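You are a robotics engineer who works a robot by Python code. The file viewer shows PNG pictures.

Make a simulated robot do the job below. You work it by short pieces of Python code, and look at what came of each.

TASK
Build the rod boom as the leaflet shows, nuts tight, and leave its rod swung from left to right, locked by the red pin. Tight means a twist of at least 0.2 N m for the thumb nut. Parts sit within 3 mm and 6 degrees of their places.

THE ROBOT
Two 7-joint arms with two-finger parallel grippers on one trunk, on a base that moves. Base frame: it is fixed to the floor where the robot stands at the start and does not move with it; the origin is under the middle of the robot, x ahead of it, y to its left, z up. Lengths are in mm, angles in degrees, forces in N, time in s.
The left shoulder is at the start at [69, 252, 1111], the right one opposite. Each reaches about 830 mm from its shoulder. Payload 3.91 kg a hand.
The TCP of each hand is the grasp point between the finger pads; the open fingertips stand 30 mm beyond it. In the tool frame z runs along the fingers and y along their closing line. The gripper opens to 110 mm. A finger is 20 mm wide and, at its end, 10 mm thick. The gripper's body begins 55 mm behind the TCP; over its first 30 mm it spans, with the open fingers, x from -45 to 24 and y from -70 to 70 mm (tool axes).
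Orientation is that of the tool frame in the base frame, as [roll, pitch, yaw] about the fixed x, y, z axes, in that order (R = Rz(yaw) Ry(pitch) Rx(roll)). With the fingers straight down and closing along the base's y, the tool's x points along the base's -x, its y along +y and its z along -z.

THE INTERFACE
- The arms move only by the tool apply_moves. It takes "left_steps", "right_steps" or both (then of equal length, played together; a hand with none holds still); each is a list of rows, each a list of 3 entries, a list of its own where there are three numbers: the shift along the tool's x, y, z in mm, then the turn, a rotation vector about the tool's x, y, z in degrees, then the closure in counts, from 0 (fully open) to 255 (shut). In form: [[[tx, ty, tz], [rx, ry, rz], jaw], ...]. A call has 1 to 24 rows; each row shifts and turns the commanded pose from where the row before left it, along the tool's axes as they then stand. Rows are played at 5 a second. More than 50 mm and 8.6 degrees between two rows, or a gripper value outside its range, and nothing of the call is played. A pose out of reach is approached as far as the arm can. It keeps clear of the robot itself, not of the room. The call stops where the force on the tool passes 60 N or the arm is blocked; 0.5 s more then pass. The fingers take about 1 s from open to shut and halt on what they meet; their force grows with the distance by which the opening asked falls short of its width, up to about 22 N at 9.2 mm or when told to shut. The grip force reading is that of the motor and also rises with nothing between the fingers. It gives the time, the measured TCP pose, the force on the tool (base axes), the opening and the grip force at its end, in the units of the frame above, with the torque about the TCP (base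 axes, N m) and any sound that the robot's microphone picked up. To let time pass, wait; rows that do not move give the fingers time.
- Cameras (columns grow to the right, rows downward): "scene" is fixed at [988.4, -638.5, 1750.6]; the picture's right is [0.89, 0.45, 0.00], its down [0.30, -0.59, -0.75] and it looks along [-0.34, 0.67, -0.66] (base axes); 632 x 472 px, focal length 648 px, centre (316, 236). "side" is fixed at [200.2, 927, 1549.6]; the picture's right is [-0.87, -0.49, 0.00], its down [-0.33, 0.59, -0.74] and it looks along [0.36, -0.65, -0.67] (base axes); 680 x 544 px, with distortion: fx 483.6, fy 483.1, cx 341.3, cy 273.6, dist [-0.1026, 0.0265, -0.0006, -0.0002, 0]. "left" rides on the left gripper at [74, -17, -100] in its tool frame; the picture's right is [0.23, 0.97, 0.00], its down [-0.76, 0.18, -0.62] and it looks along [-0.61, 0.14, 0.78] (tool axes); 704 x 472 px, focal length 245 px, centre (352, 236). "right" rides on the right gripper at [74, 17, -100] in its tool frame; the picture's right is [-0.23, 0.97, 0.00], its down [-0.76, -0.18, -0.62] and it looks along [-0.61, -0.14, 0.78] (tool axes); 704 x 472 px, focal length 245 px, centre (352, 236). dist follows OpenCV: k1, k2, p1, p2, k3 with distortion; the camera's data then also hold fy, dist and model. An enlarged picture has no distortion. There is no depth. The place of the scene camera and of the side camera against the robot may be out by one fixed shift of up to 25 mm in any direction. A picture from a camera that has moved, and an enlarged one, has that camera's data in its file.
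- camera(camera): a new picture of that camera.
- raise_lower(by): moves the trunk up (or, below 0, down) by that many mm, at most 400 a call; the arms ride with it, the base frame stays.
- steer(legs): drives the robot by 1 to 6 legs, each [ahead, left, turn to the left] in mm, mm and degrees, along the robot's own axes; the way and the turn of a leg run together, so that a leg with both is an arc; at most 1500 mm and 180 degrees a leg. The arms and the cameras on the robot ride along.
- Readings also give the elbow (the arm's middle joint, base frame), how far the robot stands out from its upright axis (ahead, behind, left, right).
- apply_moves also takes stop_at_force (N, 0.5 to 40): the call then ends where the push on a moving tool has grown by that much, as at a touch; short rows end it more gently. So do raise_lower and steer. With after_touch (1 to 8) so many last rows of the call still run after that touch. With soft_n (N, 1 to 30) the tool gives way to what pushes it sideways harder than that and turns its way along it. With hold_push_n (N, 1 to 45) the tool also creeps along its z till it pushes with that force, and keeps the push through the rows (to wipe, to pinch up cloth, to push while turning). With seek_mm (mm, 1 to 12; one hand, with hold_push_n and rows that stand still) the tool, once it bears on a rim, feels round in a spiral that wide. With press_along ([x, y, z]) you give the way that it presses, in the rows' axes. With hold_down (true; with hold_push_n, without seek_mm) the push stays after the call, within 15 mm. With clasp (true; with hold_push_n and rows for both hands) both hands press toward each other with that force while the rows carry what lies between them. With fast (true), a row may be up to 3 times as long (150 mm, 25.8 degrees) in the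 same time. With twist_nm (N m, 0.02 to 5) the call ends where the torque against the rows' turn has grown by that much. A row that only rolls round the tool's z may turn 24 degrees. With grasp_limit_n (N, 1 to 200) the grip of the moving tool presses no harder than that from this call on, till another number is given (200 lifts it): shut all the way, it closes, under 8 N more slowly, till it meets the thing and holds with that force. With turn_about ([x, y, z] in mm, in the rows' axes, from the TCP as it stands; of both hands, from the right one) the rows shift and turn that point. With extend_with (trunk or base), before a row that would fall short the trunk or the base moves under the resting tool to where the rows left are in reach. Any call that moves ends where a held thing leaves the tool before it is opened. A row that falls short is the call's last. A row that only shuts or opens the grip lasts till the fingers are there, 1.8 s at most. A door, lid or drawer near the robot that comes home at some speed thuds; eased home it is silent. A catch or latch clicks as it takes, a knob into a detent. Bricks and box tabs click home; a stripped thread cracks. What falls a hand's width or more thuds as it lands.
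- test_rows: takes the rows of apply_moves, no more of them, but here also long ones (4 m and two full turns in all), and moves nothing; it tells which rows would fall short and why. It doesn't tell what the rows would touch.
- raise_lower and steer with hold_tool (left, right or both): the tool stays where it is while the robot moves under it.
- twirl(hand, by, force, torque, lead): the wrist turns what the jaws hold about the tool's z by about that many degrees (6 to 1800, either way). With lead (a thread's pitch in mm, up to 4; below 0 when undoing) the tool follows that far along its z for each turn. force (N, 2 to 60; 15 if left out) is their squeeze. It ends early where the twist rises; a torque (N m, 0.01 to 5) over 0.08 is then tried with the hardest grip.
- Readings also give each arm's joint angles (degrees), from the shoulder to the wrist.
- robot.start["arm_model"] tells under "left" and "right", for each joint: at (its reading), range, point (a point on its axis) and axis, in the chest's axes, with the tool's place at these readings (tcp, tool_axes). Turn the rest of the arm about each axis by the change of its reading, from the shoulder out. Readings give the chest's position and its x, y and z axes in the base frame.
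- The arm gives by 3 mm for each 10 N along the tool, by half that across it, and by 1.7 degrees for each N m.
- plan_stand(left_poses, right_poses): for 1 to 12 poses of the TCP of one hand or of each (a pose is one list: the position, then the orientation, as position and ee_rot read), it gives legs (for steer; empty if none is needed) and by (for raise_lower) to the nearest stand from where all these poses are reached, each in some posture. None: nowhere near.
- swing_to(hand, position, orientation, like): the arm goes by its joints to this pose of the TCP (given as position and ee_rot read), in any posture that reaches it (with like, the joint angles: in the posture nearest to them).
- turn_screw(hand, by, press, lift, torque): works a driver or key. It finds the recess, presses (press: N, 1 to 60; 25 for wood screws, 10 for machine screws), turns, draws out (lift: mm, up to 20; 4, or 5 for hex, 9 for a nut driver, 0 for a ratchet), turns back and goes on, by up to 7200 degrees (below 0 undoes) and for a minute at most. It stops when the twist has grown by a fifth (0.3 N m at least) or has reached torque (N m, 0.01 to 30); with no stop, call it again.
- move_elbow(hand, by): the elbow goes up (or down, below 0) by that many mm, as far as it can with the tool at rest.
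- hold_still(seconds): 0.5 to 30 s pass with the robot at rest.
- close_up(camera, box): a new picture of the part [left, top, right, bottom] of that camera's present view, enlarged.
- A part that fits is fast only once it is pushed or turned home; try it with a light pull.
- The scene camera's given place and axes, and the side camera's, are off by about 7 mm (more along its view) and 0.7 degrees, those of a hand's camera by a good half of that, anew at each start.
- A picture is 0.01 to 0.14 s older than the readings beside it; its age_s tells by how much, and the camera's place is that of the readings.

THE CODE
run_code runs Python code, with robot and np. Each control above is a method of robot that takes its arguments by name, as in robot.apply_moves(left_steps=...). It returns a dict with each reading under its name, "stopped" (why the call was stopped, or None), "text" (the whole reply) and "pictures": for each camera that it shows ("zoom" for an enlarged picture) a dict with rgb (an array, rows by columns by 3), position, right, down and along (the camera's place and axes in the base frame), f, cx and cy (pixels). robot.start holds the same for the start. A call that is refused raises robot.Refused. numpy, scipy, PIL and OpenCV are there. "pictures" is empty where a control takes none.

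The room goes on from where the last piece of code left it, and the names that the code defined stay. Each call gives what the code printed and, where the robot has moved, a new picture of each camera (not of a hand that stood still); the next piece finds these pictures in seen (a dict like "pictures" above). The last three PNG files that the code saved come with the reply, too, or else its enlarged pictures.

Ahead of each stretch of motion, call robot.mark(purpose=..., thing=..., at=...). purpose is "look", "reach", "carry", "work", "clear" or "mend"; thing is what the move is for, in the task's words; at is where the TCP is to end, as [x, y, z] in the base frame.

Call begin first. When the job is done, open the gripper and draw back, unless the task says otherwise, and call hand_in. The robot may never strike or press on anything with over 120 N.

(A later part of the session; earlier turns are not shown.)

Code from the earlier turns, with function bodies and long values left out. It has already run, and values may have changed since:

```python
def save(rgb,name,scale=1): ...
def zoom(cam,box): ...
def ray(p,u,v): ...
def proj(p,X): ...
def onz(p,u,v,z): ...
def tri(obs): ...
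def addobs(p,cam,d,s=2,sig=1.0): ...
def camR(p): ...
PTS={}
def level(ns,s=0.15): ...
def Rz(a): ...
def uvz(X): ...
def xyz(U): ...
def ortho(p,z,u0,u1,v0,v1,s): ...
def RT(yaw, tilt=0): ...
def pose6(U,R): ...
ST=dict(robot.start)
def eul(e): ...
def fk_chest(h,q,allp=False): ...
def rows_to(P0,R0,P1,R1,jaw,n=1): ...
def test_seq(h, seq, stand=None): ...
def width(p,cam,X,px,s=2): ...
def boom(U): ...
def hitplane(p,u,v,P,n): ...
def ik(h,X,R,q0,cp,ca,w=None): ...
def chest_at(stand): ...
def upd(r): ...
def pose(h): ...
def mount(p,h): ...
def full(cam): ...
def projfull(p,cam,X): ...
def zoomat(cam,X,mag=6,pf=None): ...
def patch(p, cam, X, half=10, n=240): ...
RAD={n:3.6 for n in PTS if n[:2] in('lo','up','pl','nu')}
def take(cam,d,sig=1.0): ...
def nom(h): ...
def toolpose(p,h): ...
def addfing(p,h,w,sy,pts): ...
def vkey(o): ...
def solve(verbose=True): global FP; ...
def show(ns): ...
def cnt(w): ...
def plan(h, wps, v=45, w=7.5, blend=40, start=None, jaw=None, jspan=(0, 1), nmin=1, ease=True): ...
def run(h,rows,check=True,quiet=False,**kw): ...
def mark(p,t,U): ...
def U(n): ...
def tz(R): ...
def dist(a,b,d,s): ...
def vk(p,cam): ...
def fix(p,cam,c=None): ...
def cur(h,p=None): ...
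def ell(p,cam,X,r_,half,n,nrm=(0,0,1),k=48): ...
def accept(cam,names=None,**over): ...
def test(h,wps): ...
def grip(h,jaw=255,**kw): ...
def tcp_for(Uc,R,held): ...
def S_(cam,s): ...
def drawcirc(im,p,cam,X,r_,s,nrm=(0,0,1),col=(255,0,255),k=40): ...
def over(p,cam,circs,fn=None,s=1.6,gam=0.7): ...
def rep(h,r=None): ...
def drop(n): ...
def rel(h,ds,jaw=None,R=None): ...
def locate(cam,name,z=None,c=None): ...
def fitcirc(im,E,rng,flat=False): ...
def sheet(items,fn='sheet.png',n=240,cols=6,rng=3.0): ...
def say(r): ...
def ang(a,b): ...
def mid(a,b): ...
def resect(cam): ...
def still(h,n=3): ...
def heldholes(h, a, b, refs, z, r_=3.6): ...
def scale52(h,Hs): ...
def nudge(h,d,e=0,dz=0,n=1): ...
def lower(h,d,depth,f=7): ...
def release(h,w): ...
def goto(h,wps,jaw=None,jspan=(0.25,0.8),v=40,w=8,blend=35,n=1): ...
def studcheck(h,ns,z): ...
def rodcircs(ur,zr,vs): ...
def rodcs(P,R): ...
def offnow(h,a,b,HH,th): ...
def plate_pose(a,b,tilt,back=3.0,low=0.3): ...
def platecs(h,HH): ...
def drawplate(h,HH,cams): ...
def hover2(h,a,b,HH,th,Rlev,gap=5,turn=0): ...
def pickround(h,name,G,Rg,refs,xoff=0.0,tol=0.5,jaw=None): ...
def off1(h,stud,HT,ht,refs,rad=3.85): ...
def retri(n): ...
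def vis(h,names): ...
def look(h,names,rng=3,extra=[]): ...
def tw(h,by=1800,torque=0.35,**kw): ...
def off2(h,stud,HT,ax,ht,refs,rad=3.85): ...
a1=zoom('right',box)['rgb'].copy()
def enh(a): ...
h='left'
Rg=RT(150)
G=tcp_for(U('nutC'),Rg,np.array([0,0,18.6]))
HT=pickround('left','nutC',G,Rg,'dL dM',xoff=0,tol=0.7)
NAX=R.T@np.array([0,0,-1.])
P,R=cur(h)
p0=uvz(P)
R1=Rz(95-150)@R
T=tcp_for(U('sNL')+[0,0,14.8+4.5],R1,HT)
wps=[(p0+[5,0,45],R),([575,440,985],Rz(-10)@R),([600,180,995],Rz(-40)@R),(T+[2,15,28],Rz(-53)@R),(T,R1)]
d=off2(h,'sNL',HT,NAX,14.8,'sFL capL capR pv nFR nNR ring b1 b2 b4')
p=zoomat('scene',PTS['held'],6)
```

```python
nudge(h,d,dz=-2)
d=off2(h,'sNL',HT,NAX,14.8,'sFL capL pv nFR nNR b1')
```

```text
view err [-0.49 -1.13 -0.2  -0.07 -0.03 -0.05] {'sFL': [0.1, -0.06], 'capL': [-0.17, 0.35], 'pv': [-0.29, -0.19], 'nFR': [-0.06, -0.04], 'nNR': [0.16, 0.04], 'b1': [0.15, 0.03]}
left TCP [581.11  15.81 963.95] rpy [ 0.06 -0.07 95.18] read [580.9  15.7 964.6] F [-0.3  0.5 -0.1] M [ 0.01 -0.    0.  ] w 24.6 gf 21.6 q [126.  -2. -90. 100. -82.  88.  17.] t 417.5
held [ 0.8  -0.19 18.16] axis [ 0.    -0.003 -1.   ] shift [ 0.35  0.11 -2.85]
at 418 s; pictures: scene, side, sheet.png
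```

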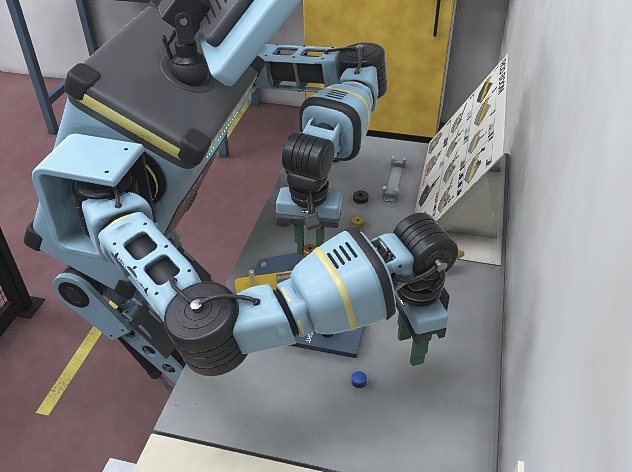

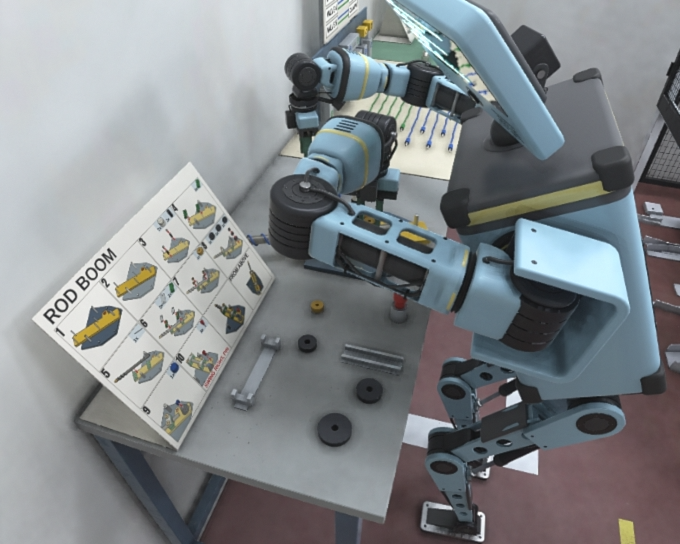

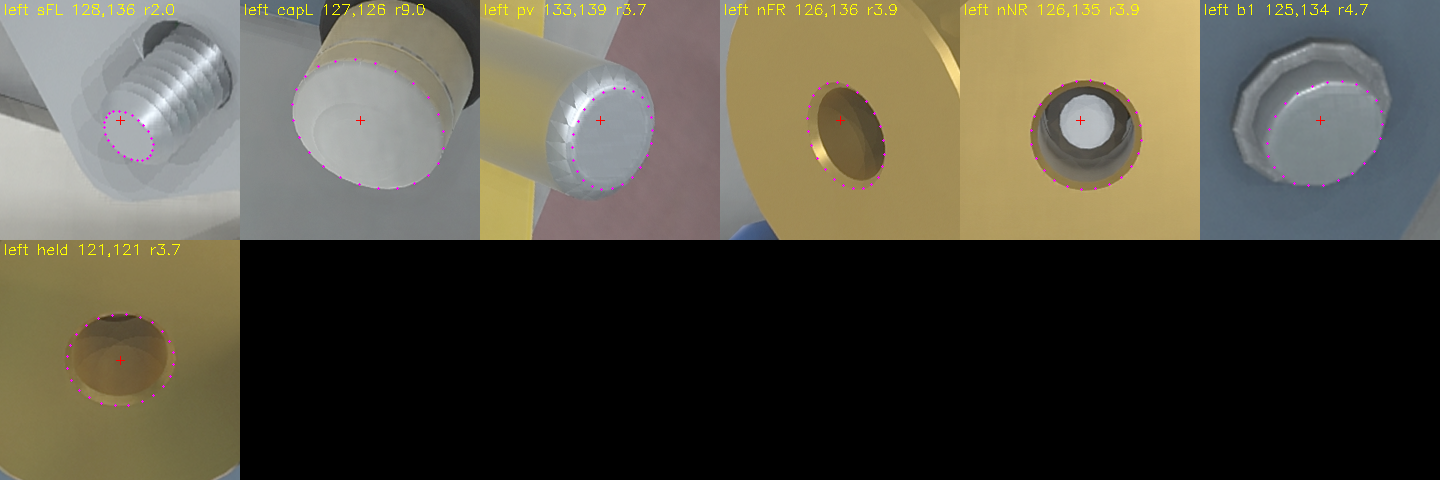

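```python
r=run(h,rel(h,[[d[0],d[1],-2],[0,0,-2],[0,0,-2],[0,0,-1.4]]),stop_at_force=5)
d=off2(h,'sNL',HT,NAX,14.8,'sFL capL pv nFR nNR b1')
```

```text
left TCP [580.55  16.07 958.34] rpy [ 0.26 -0.   95.15] read [581.1  15.1 960.1] F [-2.5 -0.1  2.8] M [ 0.    0.06 -0.01] w 24.7 gf 22.3 q [125.  -2. -91. 100. -83.  88.  17.] t 418.6
view err [-1.04 -0.7  -0.33 -0.07 -0.07 -0.14] {'sFL': [0.08, -0.05], 'capL': [-0.12, 0.36], 'pv': [-0.33, -0.16], 'nFR': [-0.07, -0.02], 'nNR': [0.19, 0.01], 'b1': [0.12, 0.02]}
left TCP [581.82  15.78 958.32] rpy [ 0.14 -0.06 95.19] read [581.1  15.1 960.1] F [-2.5 -0.1  2.8] M [ 0.    0.06 -0.01] w 24.7 gf 22.3 q [125.  -2. -91. 100. -83.  88.  17.] t 418.6
held [ 1.   -0.42 18.16] axis [-0.001 -0.003 -1.   ] shift [-0.57  0.32  2.79]
at 419 s; pictures: scene, left, side, sheet.png
```

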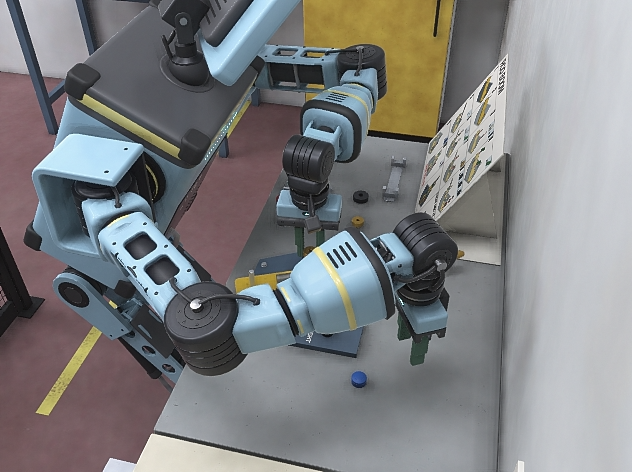

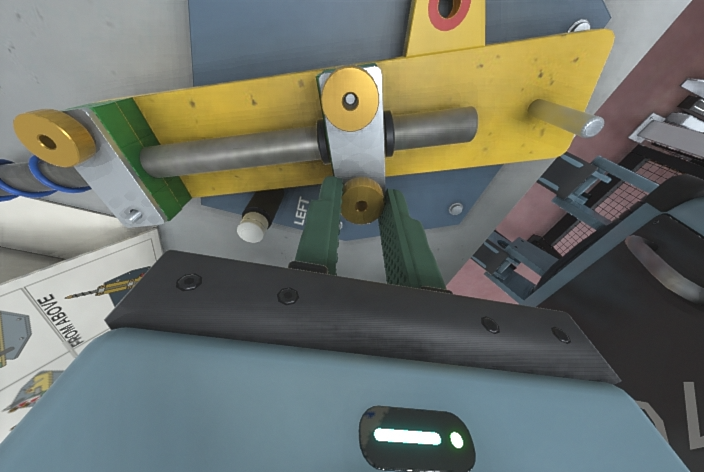

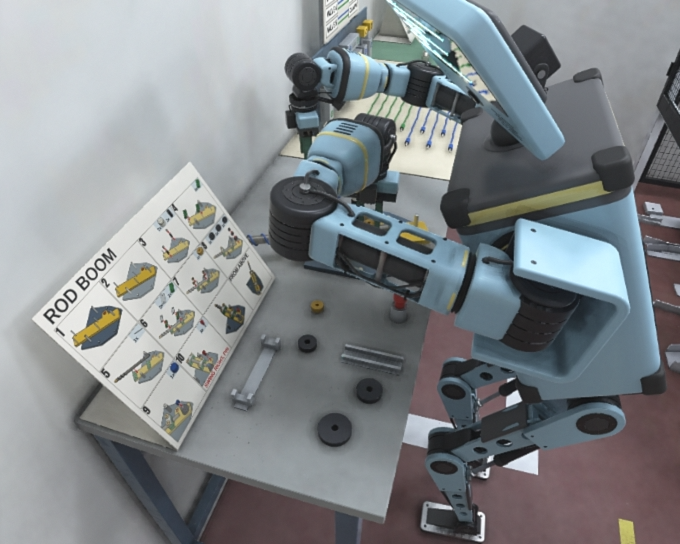

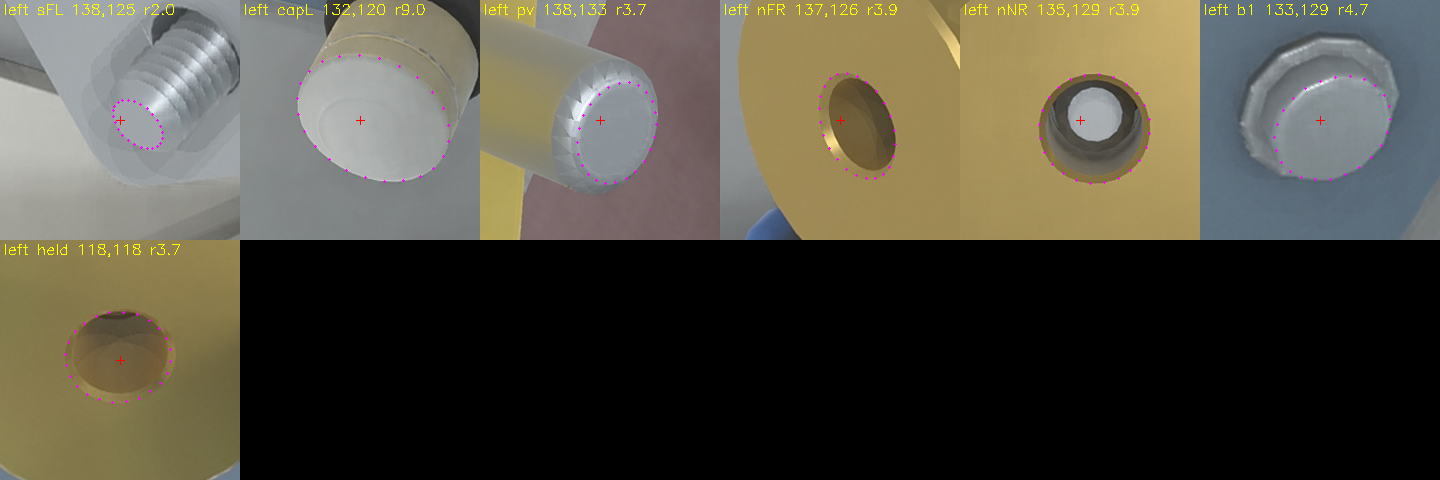

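```python
mark('work','tighten thumb nut',[581.7,15.1,953.5])
r=tw(h,torque=0.35)
print(uvz(ST['left_elbow']))
c=U('sNL');PTS['nNL']=xyz([c[0],c[1],936.2]);RAD['nNL']=3.85
look(h,'sFL capL capR pv nFR nNR b1 b2 b4 ring',extra=[(h,'nNL')])
for z in (935,936,937): print(z,uvz(locate(h,'nNL',z=z)).round(2))
```

```text
stopped: None {'fingers rolled': 1250.0, 'strokes': 8}
left TCP [581.15  14.83 954.88] rpy [  0.58  -0.22 -74.98] read [581.   15.  954.7] F [-0.3 -0.2  0.1] M [-0.01 -0.01 -0.01] w 40.0 gf 0.0 q [ 117.   -2.  -84.  100.  -91.   96. -152.] t 483.8
[ 619.38851766  320.48111362 1113.3       ]
view err [ 0.34 -0.4   0.36  0.06 -0.04 -0.07] {'sFL': [-0.06, -0.02], 'capL': [0.46, 0.01], 'pv': [0.16, 0.0], 'nFR': [0.01, 0.02], 'b1': [-0.14, -0.11], 'b2': [-0.12, 0.09]}
left TCP [581.64  14.98 954.38] rpy [  0.52  -0.12 -74.98] read [581.   15.  954.7] F [-0.3 -0.2  0.1] M [-0.01 -0.01 -0.01] w 40.0 gf 0.0 q [ 117.   -2.  -84.  100.  -91.   96. -152.] t 483.8
935 [581.92  14.59 935.  ]
936 [581.58  15.12 936.  ]
937 [581.24  15.65 937.  ]
at 484 s; pictures: scene, left, side, sheet.png
```

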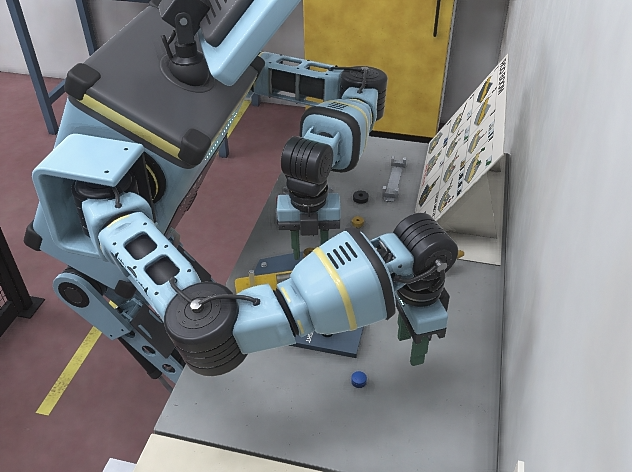

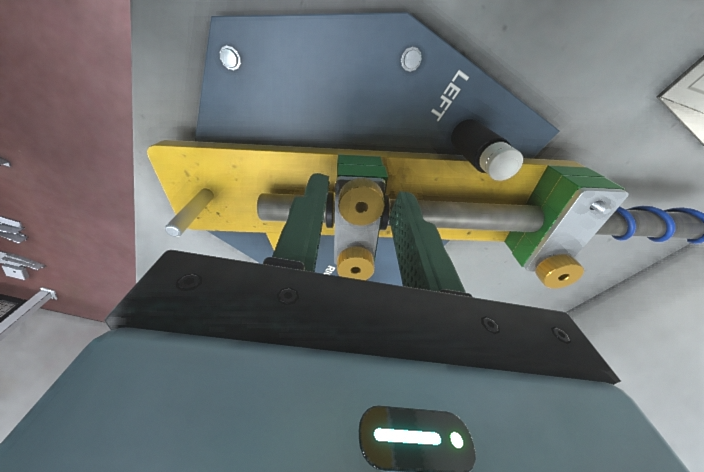

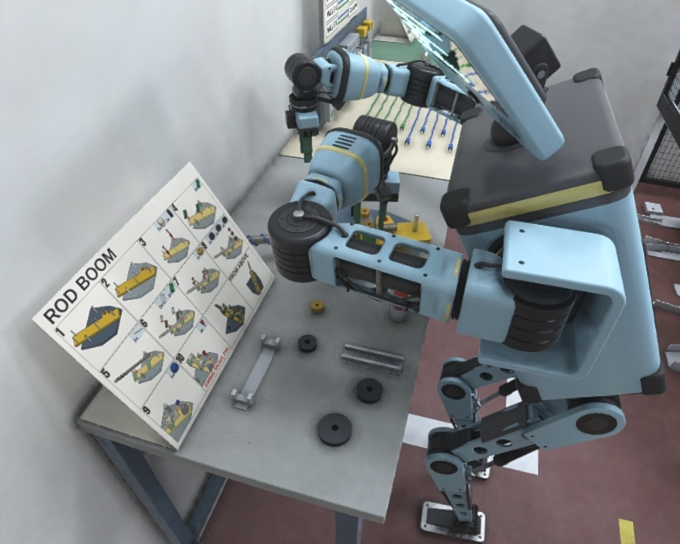

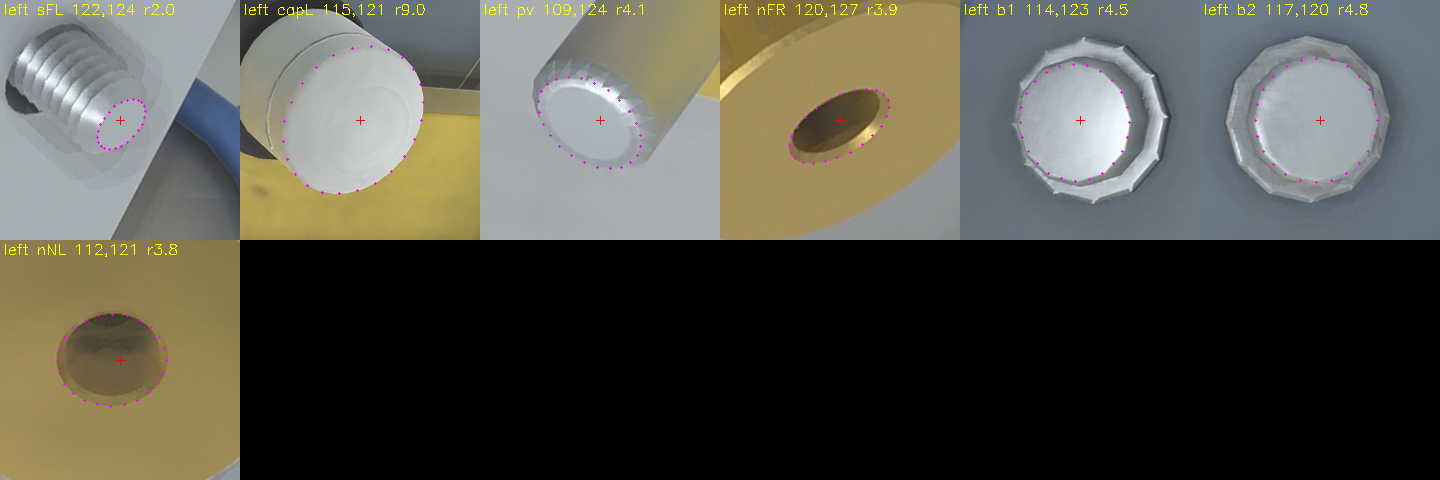

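```python
r=tw(h,torque=0.35)
PTS['nNL']=xyz([c[0],c[1],935])
look(h,'sFL capL capR pv nFR nNR b1 b2 b4 ring',extra=[(h,'nNL')])
for z in (935,936): print(z,uvz(locate(h,'nNL',z=z)).round(2))
```

```text
stopped: it turns too hard, or the strokes slip, at about 0.25 N m {'fingers rolled': 451.0, 'strokes': 5}
left TCP [582.66  14.93 953.75] rpy [  0.    -0.49 -18.16] read [581.3  15.7 954. ] F [ 0.2 -0.1  0.6] M [ 0.01 -0.   -0.05] w 39.7 gf 0.0 q [116.  -2. -84. 100. -91.  97. -96.] t 527.3
view err [-0.15 -0.8   0.14  0.02 -0.02 -0.07] {'b2': [-0.02, -0.05], 'b4': [-0.08, -0.01], 'ring': [0.1, 0.06]}
left TCP [582.38  14.97 953.35] rpy [ -0.02  -0.45 -18.15] read [581.3  15.7 954. ] F [ 0.2 -0.1  0.6] M [ 0.01 -0.   -0.05] w 39.7 gf 0.0 q [116.  -2. -84. 100. -91.  97. -96.] t 527.3
935 [582.24  14.95 935.  ]
936 [581.6   14.96 936.  ]
at 527 s; pictures: scene, left, side, sheet.png
```

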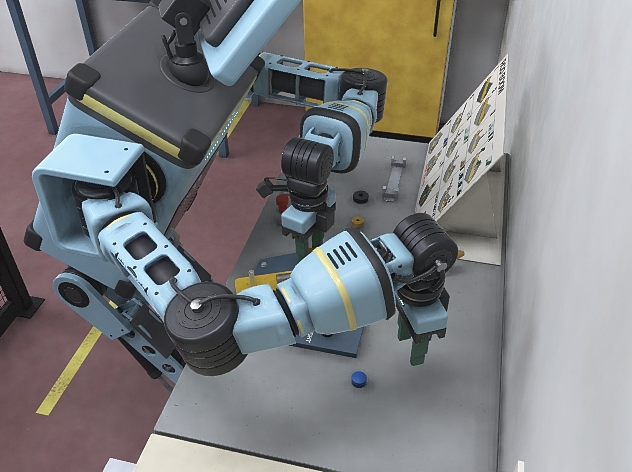

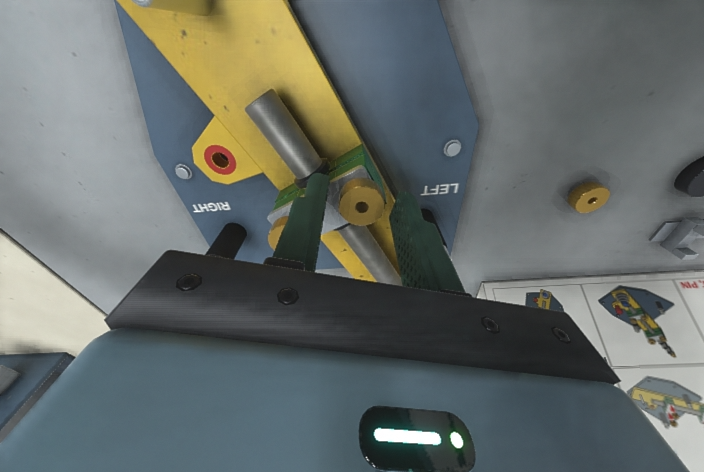

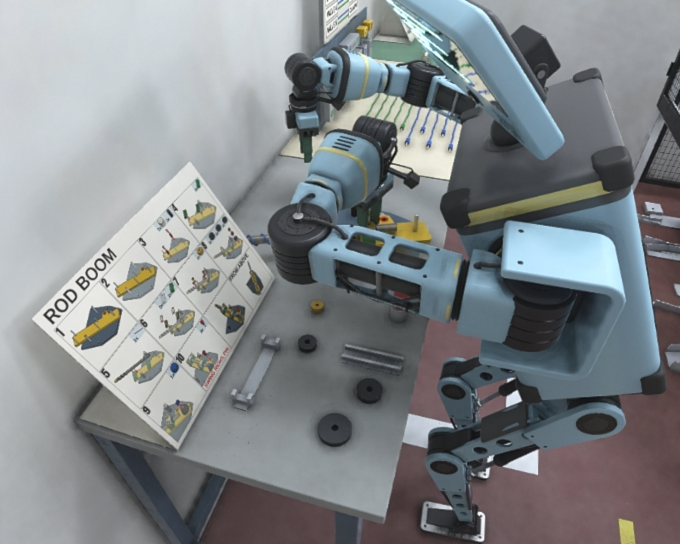

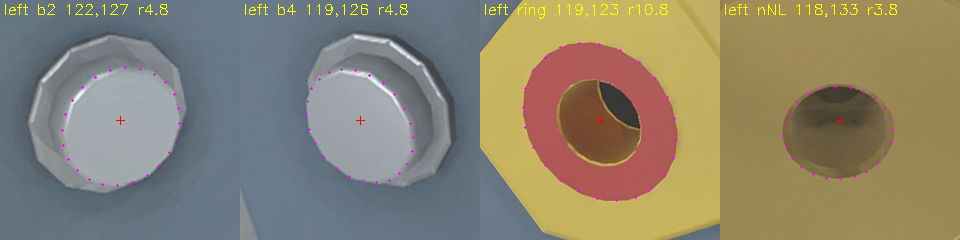

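```python
look(h,'b2 b4 ring !nutB !dS',extra=[(h,'nNL')])
for z in (935,936): print(z,uvz(locate(h,'nNL',z=z)).round(2))
b0=zoom('left',[327,168,397,232])['rgb']
save(np.hstack([a1,b0]),'cmp.png',1)
p=zoomat('scene',PTS['nNL'],6); save(p['rgb'],'z_scene.png',1)
p=zoomat('side',PTS['nNL'],6); save(p['rgb'],'z_side.png',1)
```

```text
view err [-1.32 -0.69 -0.1   0.05  0.25 -0.04] {'b2': [-0.04, 0.12], 'b4': [-0.13, -0.07], 'ring': [0.3, -0.0], 'nutB': [-1.41, 0.04], 'dS': [0.31, -0.56]}
left TCP [582.19  14.4  953.6 ] rpy [  0.2   -0.37 -18.  ] read [581.3  15.7 954. ] F [ 0.2 -0.1  0.6] M [ 0.01 -0.   -0.05] w 39.7 gf 0.0 q [116.  -2. -84. 100. -91.  97. -96.] t 527.3
935 [582.19  14.46 935.  ]
936 [581.56  14.47 936.  ]
at 527 s; pictures: cmp.png, z_scene.png, z_side.png
```

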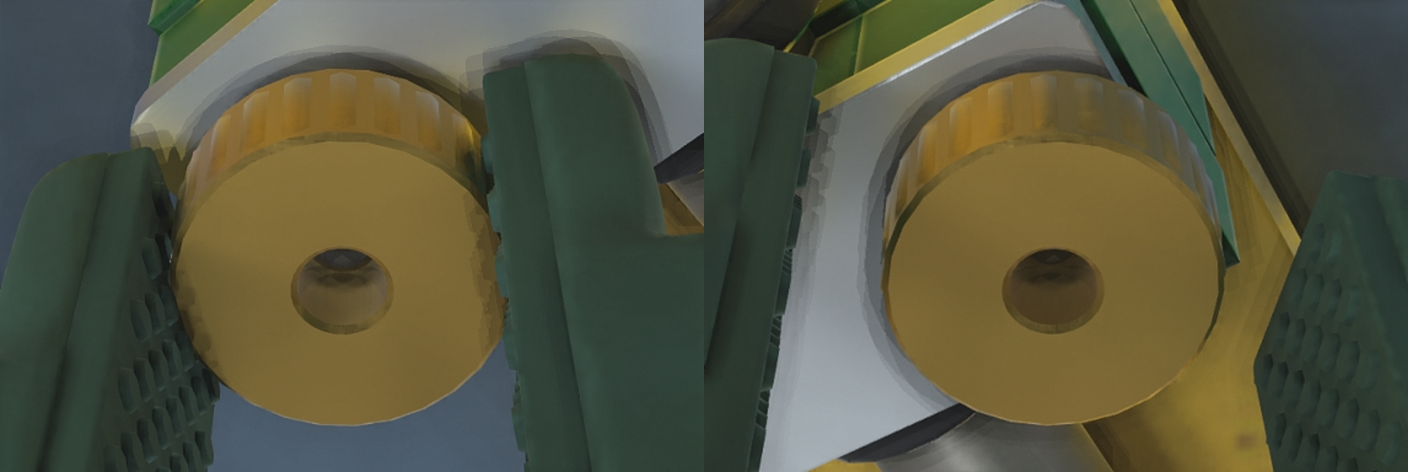

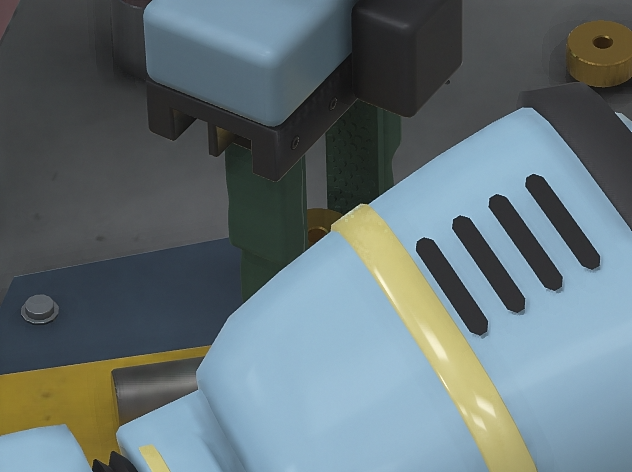

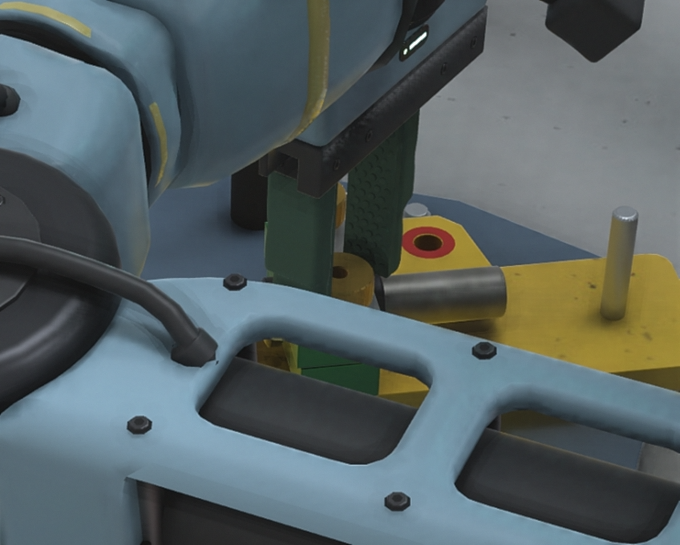

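```python
PTS['nNL']=xyz([c[0],c[1],935.8])
P,R=cur(h);p0=uvz(P)
Rg=RT(45);G=tcp_for(U('nutB'),Rg,np.array([0,0,18.6]));H=G+[0,0,40]
wps=[(p0+[0,0,42],R),([625,160,990],RT(30)),(H,Rg)]
print(test(h,wps+[(G,Rg)]))
mark('reach','last thumb nut',G)
r=goto(h,wps,jaw=cnt(42),blend=25)
print(uvz(ST['left_elbow']))
look(h,'nutB dS capL b2 b1 nNL nNR sFL')
```

```text
every row is in reach
left TCP [635.36 213.72 919.81] rpy [-0.58  0.36 44.75] read [635.5 214.5 920.8] F [-0.1 -0.7  0. ] M [-0.03  0.01 -0.03] w 40.8 gf 0.1 q [115.  33. -88. 118. -92.  91. -50.] t 530.1
[ 582.2702548   519.73724166 1103.7       ]
view err [-0.6   2.04  0.31 -0.02 -0.01 -0.  ] {'nutB': [-0.01, 0.01]}
left TCP [636.76 215.58 921.21] rpy [-0.56  0.35 44.69] read [635.5 214.5 920.8] F [-0.1 -0.7  0. ] M [-0.03  0.01 -0.03] w 40.8 gf 0.1 q [115.  33. -88. 118. -92.  91. -50.] t 530.1
at 530 s; pictures: scene, left, side, sheet.png
```

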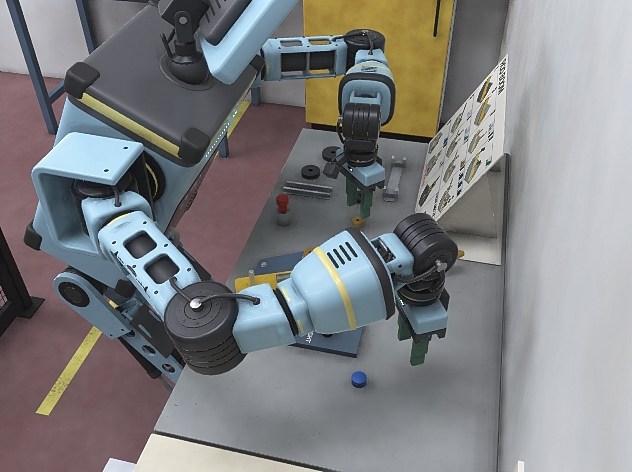

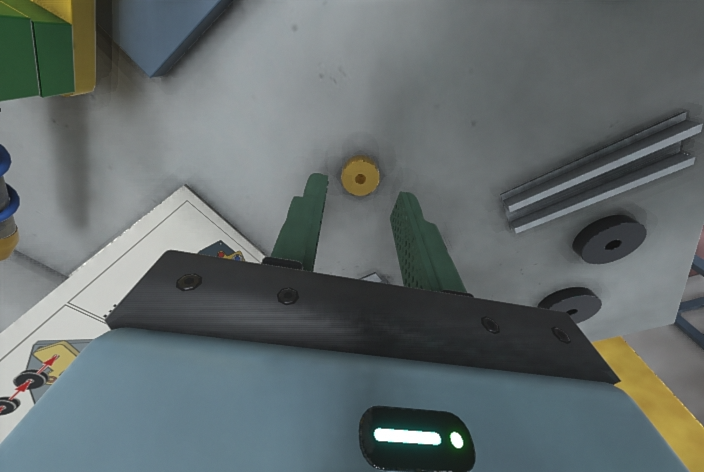

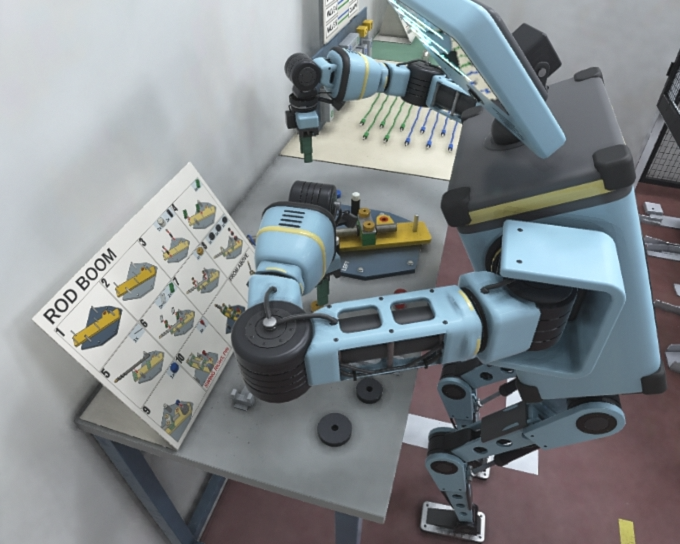

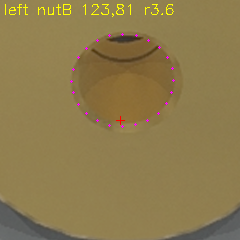

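```python
sheet([('side','nNL'),('side','nNR'),('side','pv'),('side','ring')])
for n in ('nNL','nNR'):
    for z in (935,936): print(n,z,uvz(locate('side',n,z=z)).round(2),U(n).round(1))
p=zoomat('side',PTS['nNL']-np.array([0,0,15]),9); save(p['rgb'],'z_side.png',1)
p=zoom('left',[0,0,150,100]); save(p['rgb'],'z_h.png',1)
```

```text
nNL 935 [581.93  14.17 935.  ] [581.7  15.1 935.8]
nNL 936 [581.65  15.49 936.  ] [581.7  15.1 935.8]
nNR 935 [603.59 -32.1  935.  ] [603.7 -32.  935. ]
nNR 936 [603.28 -30.7  936.  ] [603.7 -32.  935. ]
at 530 s; pictures: sheet.png, z_side.png, z_h.png
```

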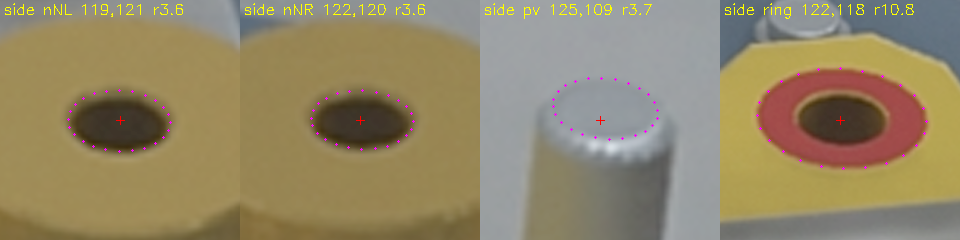

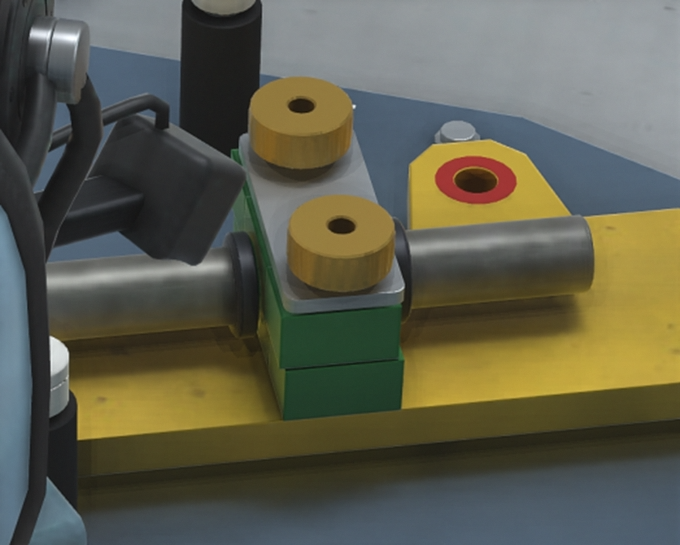

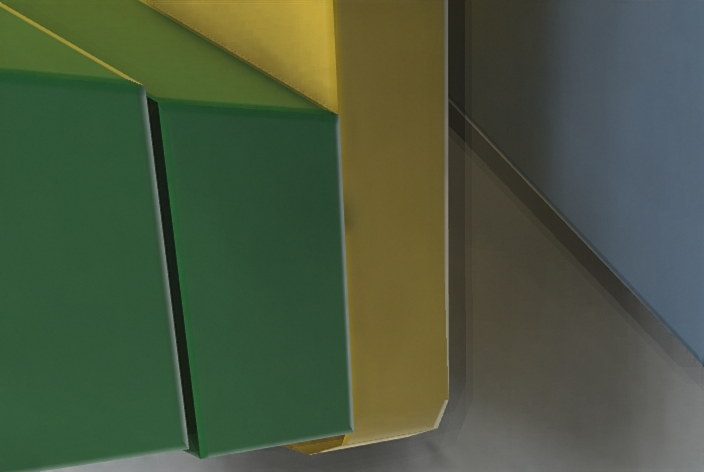

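```python
HT=pickround('left','nutB',G,Rg,'dM',xoff=0,tol=0.9)
P,R=cur(h);NAX=R.T@np.array([0,0,-1.]);print(NAX.round(3))
```

```text
left TCP [637.47 216.62 883.82] rpy [-0.1  -0.05 45.26] read [636.8 215.4 885.4] F [-0.1 -0.4 -0.1] M [-0.01  0.   -0.04] w 40.8 gf 0.1 q [112.  33. -90. 118. -97.  89. -50.] t 532.1
view err [-0.33  0.16 -0.9  -0.01  0.01  0.04] {'nutB': [-0.0, -0.02], 'dM': [0.0, 0.02]}
left TCP [637.18 216.36 884.75] rpy [-0.05 -0.05 45.18] read [636.8 215.4 885.4] F [-0.1 -0.4 -0.1] M [-0.01  0.   -0.04] w 40.8 gf 0.1 q [112.  33. -90. 118. -97.  89. -50.] t 532.1
nutB in tool [ 0.84 -0.68 19.92]
left TCP [637.96 216.29 883.54] rpy [ 0.31 -0.3  45.17] read [636.8 215.1 885.3] F [0.2 0.1 0.8] M [-0.02 -0.04  0.  ] w 24.4 gf 22.2 q [112.  32. -90. 117. -97.  90. -50.] t 532.7
  STOP None {'left_mean force': [-0.24, -0.1, 0.3]}
view err [ 0.77  0.17 -1.03 -0.    0.02  0.  ] {'dM': [0.01, 0.0]}
held top in tool [ 0.7  -0.42 19.59]
[ 0.006 -0.006  1.   ]
at 533 s; pictures: scene, left, side, sheet.png
```

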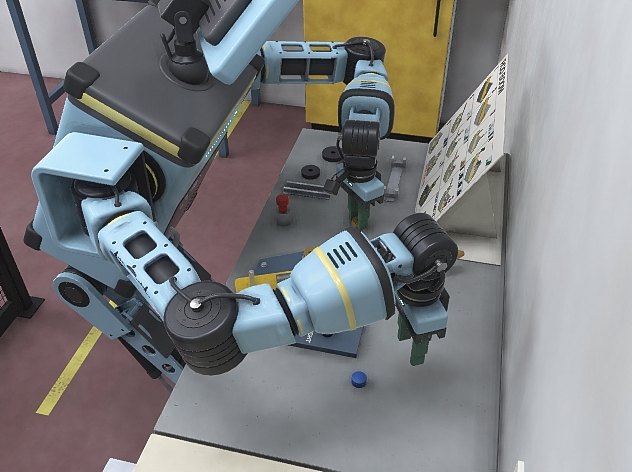

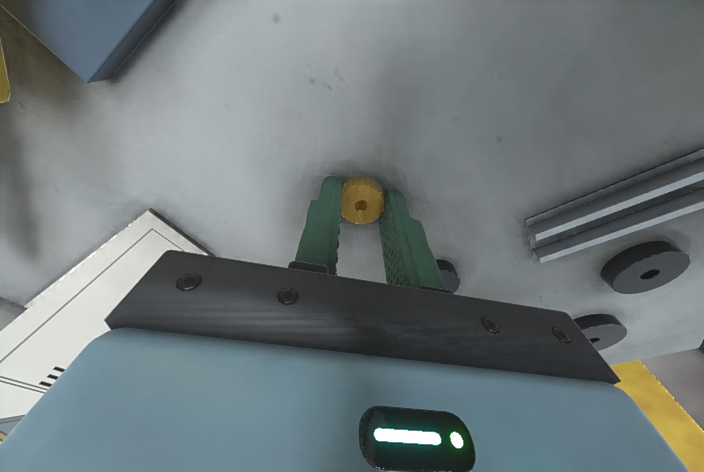

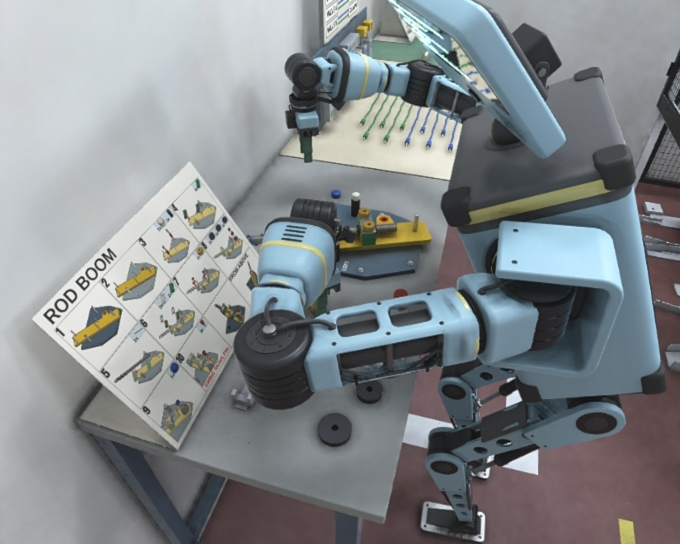

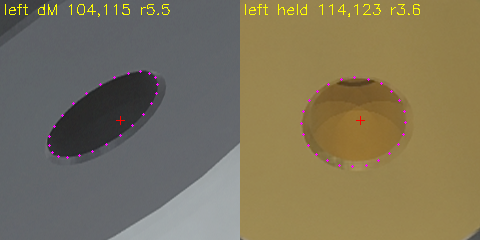

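```python
P,R=cur(h);p0=uvz(P)
R1=Rz(115-45)@R
T=tcp_for(U('sFL')+[0,0,14.8+4.5],R1,HT);print(T)
wps=[(p0+[2,-2,45],R),([680,150,992],Rz(40)@R),(T+[-4,8,24],Rz(68)@R),(T,R1)]
print(test(h,wps))
mark('carry','thumb nut onto far left stud',T-[0,0,7])
r=goto(h,wps,blend=35)
print(uvz(ST['left_elbow']))
d=off2(h,'sFL',HT,NAX,14.8,'capL capR pv nFR nNR nNL ring b1 b2 b4')
p=zoomat('left',PTS['held'],4); save(p['rgb'],'z_h.png',1)
p=zoomat('scene',PTS['held'],6); save(p['rgb'],'z_scene.png',1)
```

```text
[717.24979743  78.90316087 967.16014245]
every row is in reach
left TCP [717.97  77.31 969.78] rpy [  0.26  -0.31 115.19] read [717.1  76.6 969.9] F [-0.3  0.3  0. ] M [-0.03  0.02 -0.03] w 24.5 gf 22.3 q [123.   6. -86.  82. -86.  95.  12.] t 535.9
[ 618.92012002  370.73268677 1135.4       ]
view err [ 0.45 -0.03  0.28  0.05 -0.02 -0.18] {'capL': [-0.11, 0.16], 'nFR': [0.03, -0.1], 'nNR': [-0.09, 0.02], 'nNL': [0.2, 0.2], 'ring': [-0.05, -0.0], 'b1': [0.03, -0.27], 'b2': [0.04, -0.03]}
left TCP [717.45  77.05 969.19] rpy [  0.1   -0.31 115.28] read [717.1  76.6 969.9] F [-0.3  0.3  0. ] M [-0.03  0.02 -0.03] w 24.5 gf 22.3 q [123.   6. -86.  82. -86.  95.  12.] t 535.9
held [ 0.68 -0.4  19.59] axis [ 0.004  0.001 -1.   ] shift [-0.29  1.78 -6.53]
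at 536 s; pictures: scene, left, side, sheet.png, z_h.png, z_scene.png
```

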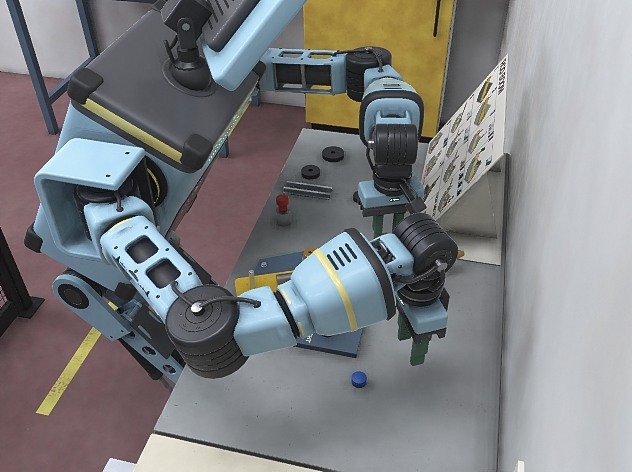

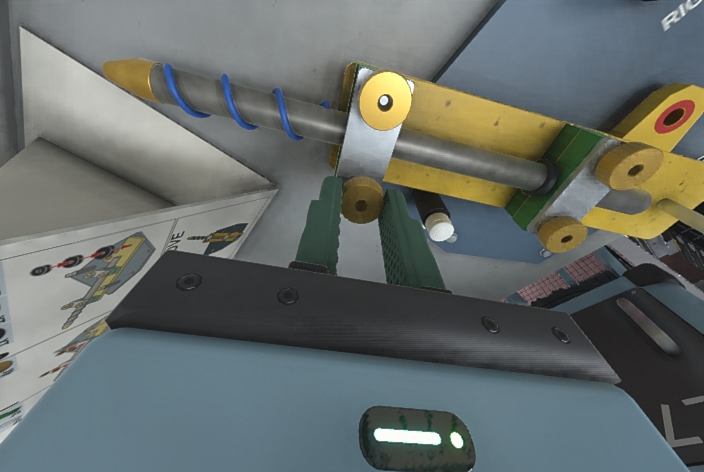

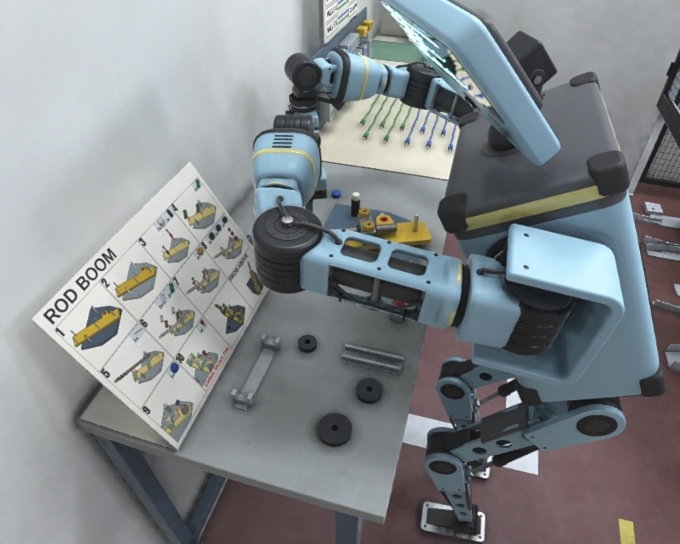

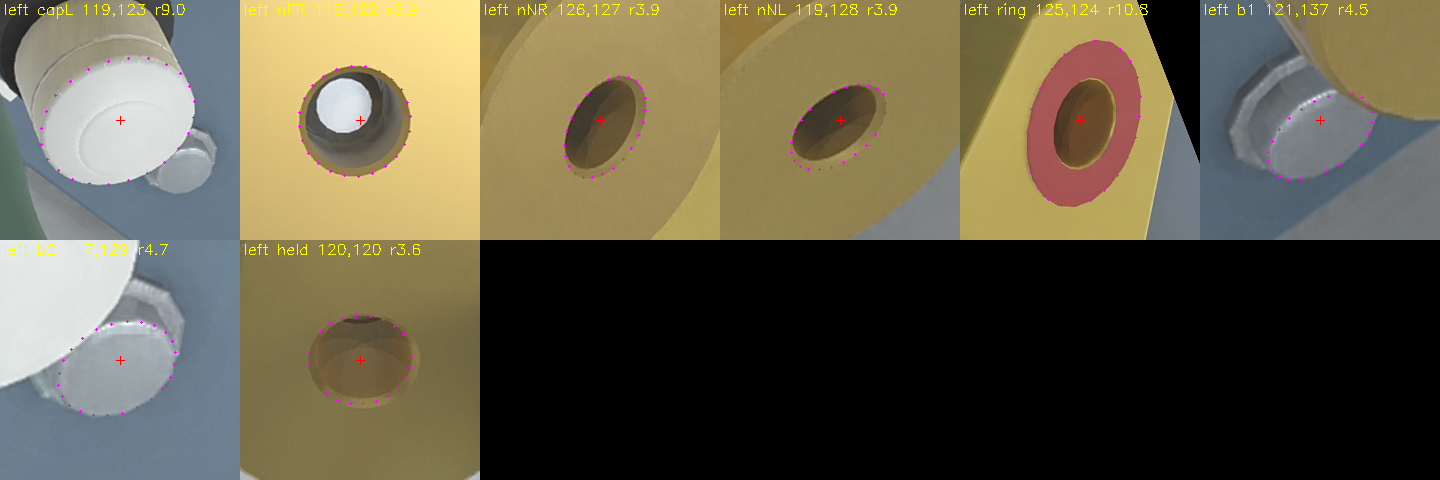

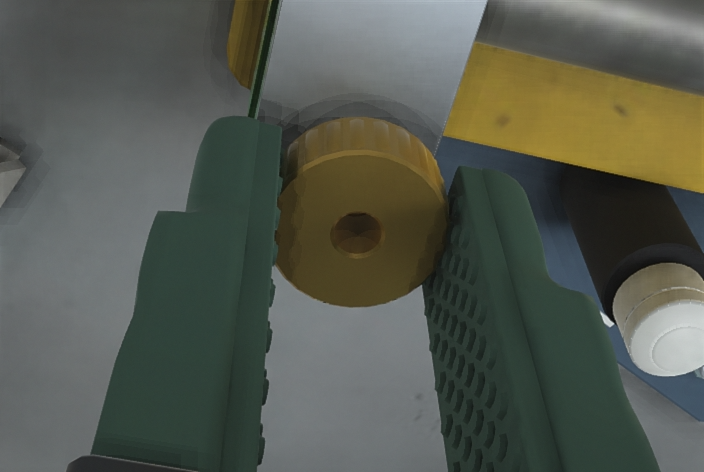

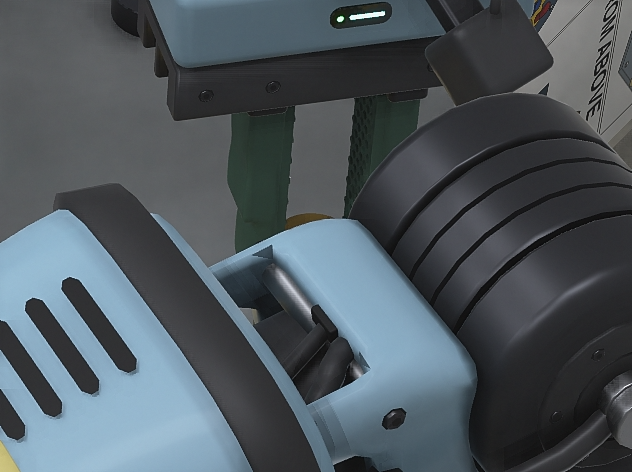

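```python
HT=np.array([0.62,-0.13,19.59])
def offfix(h,stud,HT,ax,ht,refs):
    look(h,refs);P,R=cur(h);d=U(stud)-uvz(P+R@HT+R@ax*ht);print('shift',d.round(2));return d
d=offfix(h,'sFL',HT,NAX,14.8,'capL nFR nNR nNL ring')
nudge(h,d,dz=-3)
d=offfix(h,'sFL',HT,NAX,14.8,'capL nFR nNR nNL ring')
```

```text
view err [ 0.46 -0.02  0.16  0.03 -0.04 -0.18] {'capL': [-0.07, 0.14], 'nFR': [0.04, -0.08], 'nNR': [-0.13, -0.02], 'nNL': [0.19, 0.14], 'ring': [-0.0, -0.02], 'b1': [0.03, -0.33], 'b2': [0.06, -0.1]}
left TCP [717.49  77.03 969.31] rpy [  0.09  -0.33 115.28] read [717.1  76.6 969.9] F [-0.3  0.3  0. ] M [-0.03  0.02 -0.03] w 24.5 gf 22.3 q [123.   6. -86.  82. -86.  95.  12.] t 535.9
shift [-0.07  1.85 -6.65]
view err [ 0.25  0.72 -1.17 -0.12 -0.11 -0.1 ] {'capL': [-0.06, 0.11], 'nFR': [0.08, -0.06], 'nNR': [-0.06, -0.01], 'nNL': [0.18, 0.09], 'ring': [-0.09, -0.12]}
left TCP [717.28  79.07 966.24] rpy [  0.21  -0.49 115.24] read [717.   78.7 966.2] F [-0.5 -0.8  0.1] M [-0.04  0.01  0.01] w 24.5 gf 22.1 q [123.   6. -86.  83. -87.  95.  12.] t 536.4
shift [ 0.25 -0.24 -3.58]
at 536 s; pictures: scene, left, side, sheet.png
```

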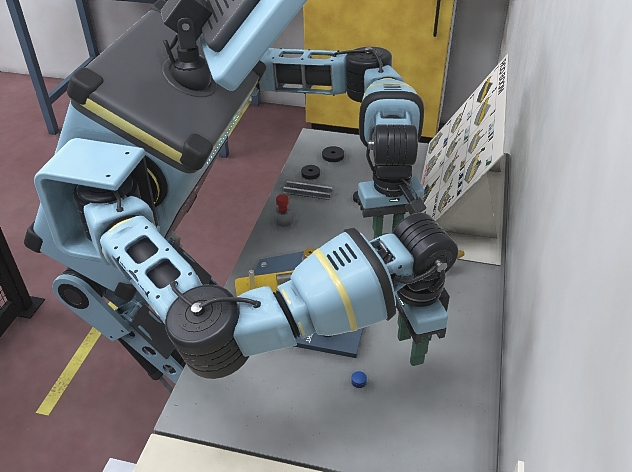

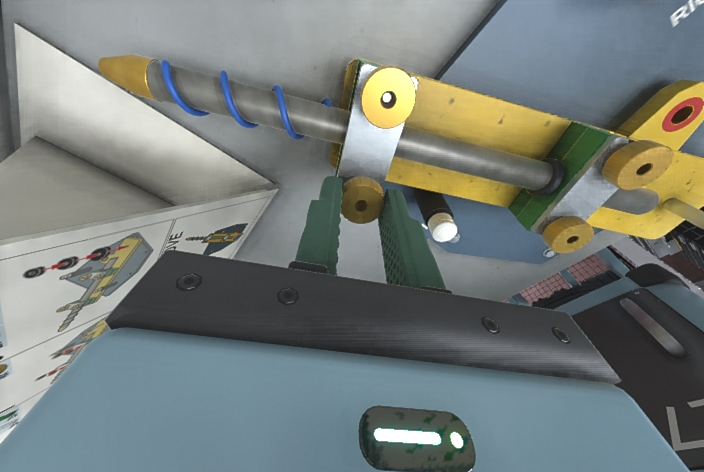

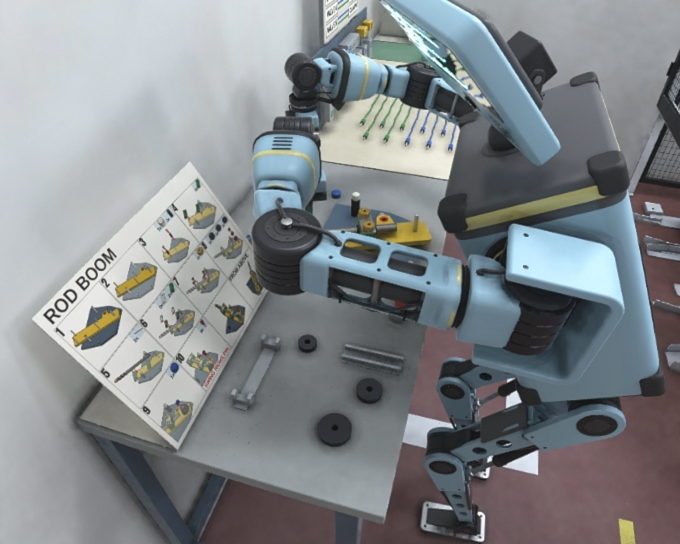

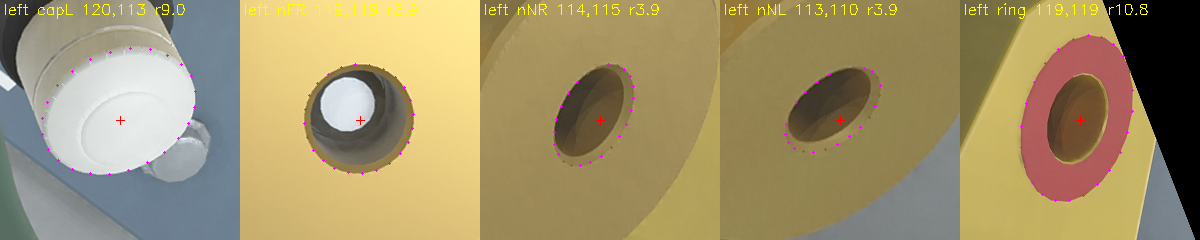

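```python
r=run(h,rel(h,[[d[0]*.6,d[1]*.6,-2],[0,0,-2],[0,0,-2],[0,0,-1.9]]),stop_at_force=5)
d=off2(h,'sFL',HT,NAX,14.8,'capL nFR nNR nNL ring')
```

```text
left TCP [717.37  78.55 960.4 ] rpy [  0.16  -0.23 115.25] read [716.8  78.9 959.1] F [-0.9  0.5  0.3] M [-0.01  0.02 -0.01] w 24.5 gf 22.3 q [122.   6. -87.  83. -87.  94.  12.] t 538.0
  STOP stopped in row 4 (left hand): the force on the tool changed by as much as was asked; the commanded pose now lies on the row's line, as far along as the tool got {'stopped in row 4 (left hand)': "the force on the tool changed by as much as was asked; the commanded pose now lies on the row's line, as far along as the tool got"}
view err [-0.16 -0.26  0.44 -0.08 -0.09 -0.06] {'capL': [-0.04, 0.09], 'nFR': [0.09, -0.07], 'nNR': [-0.2, -0.03], 'nNL': [0.17, 0.12], 'ring': [-0.03, -0.09]}
left TCP [717.59  79.16 959.52] rpy [  0.13  -0.31 115.2 ] read [716.8  78.9 959.1] F [-0.9  0.5  0.3] M [-0.01  0.02 -0.01] w 24.5 gf 22.3 q [122.   6. -87.  83. -87.  94.  12.] t 538.0
held [ 0.69 -0.23 19.59] axis [ 0.003  0.001 -1.   ] shift [-0.28 -0.23  3.14]
at 538 s; pictures: scene, left, side, sheet.png
```

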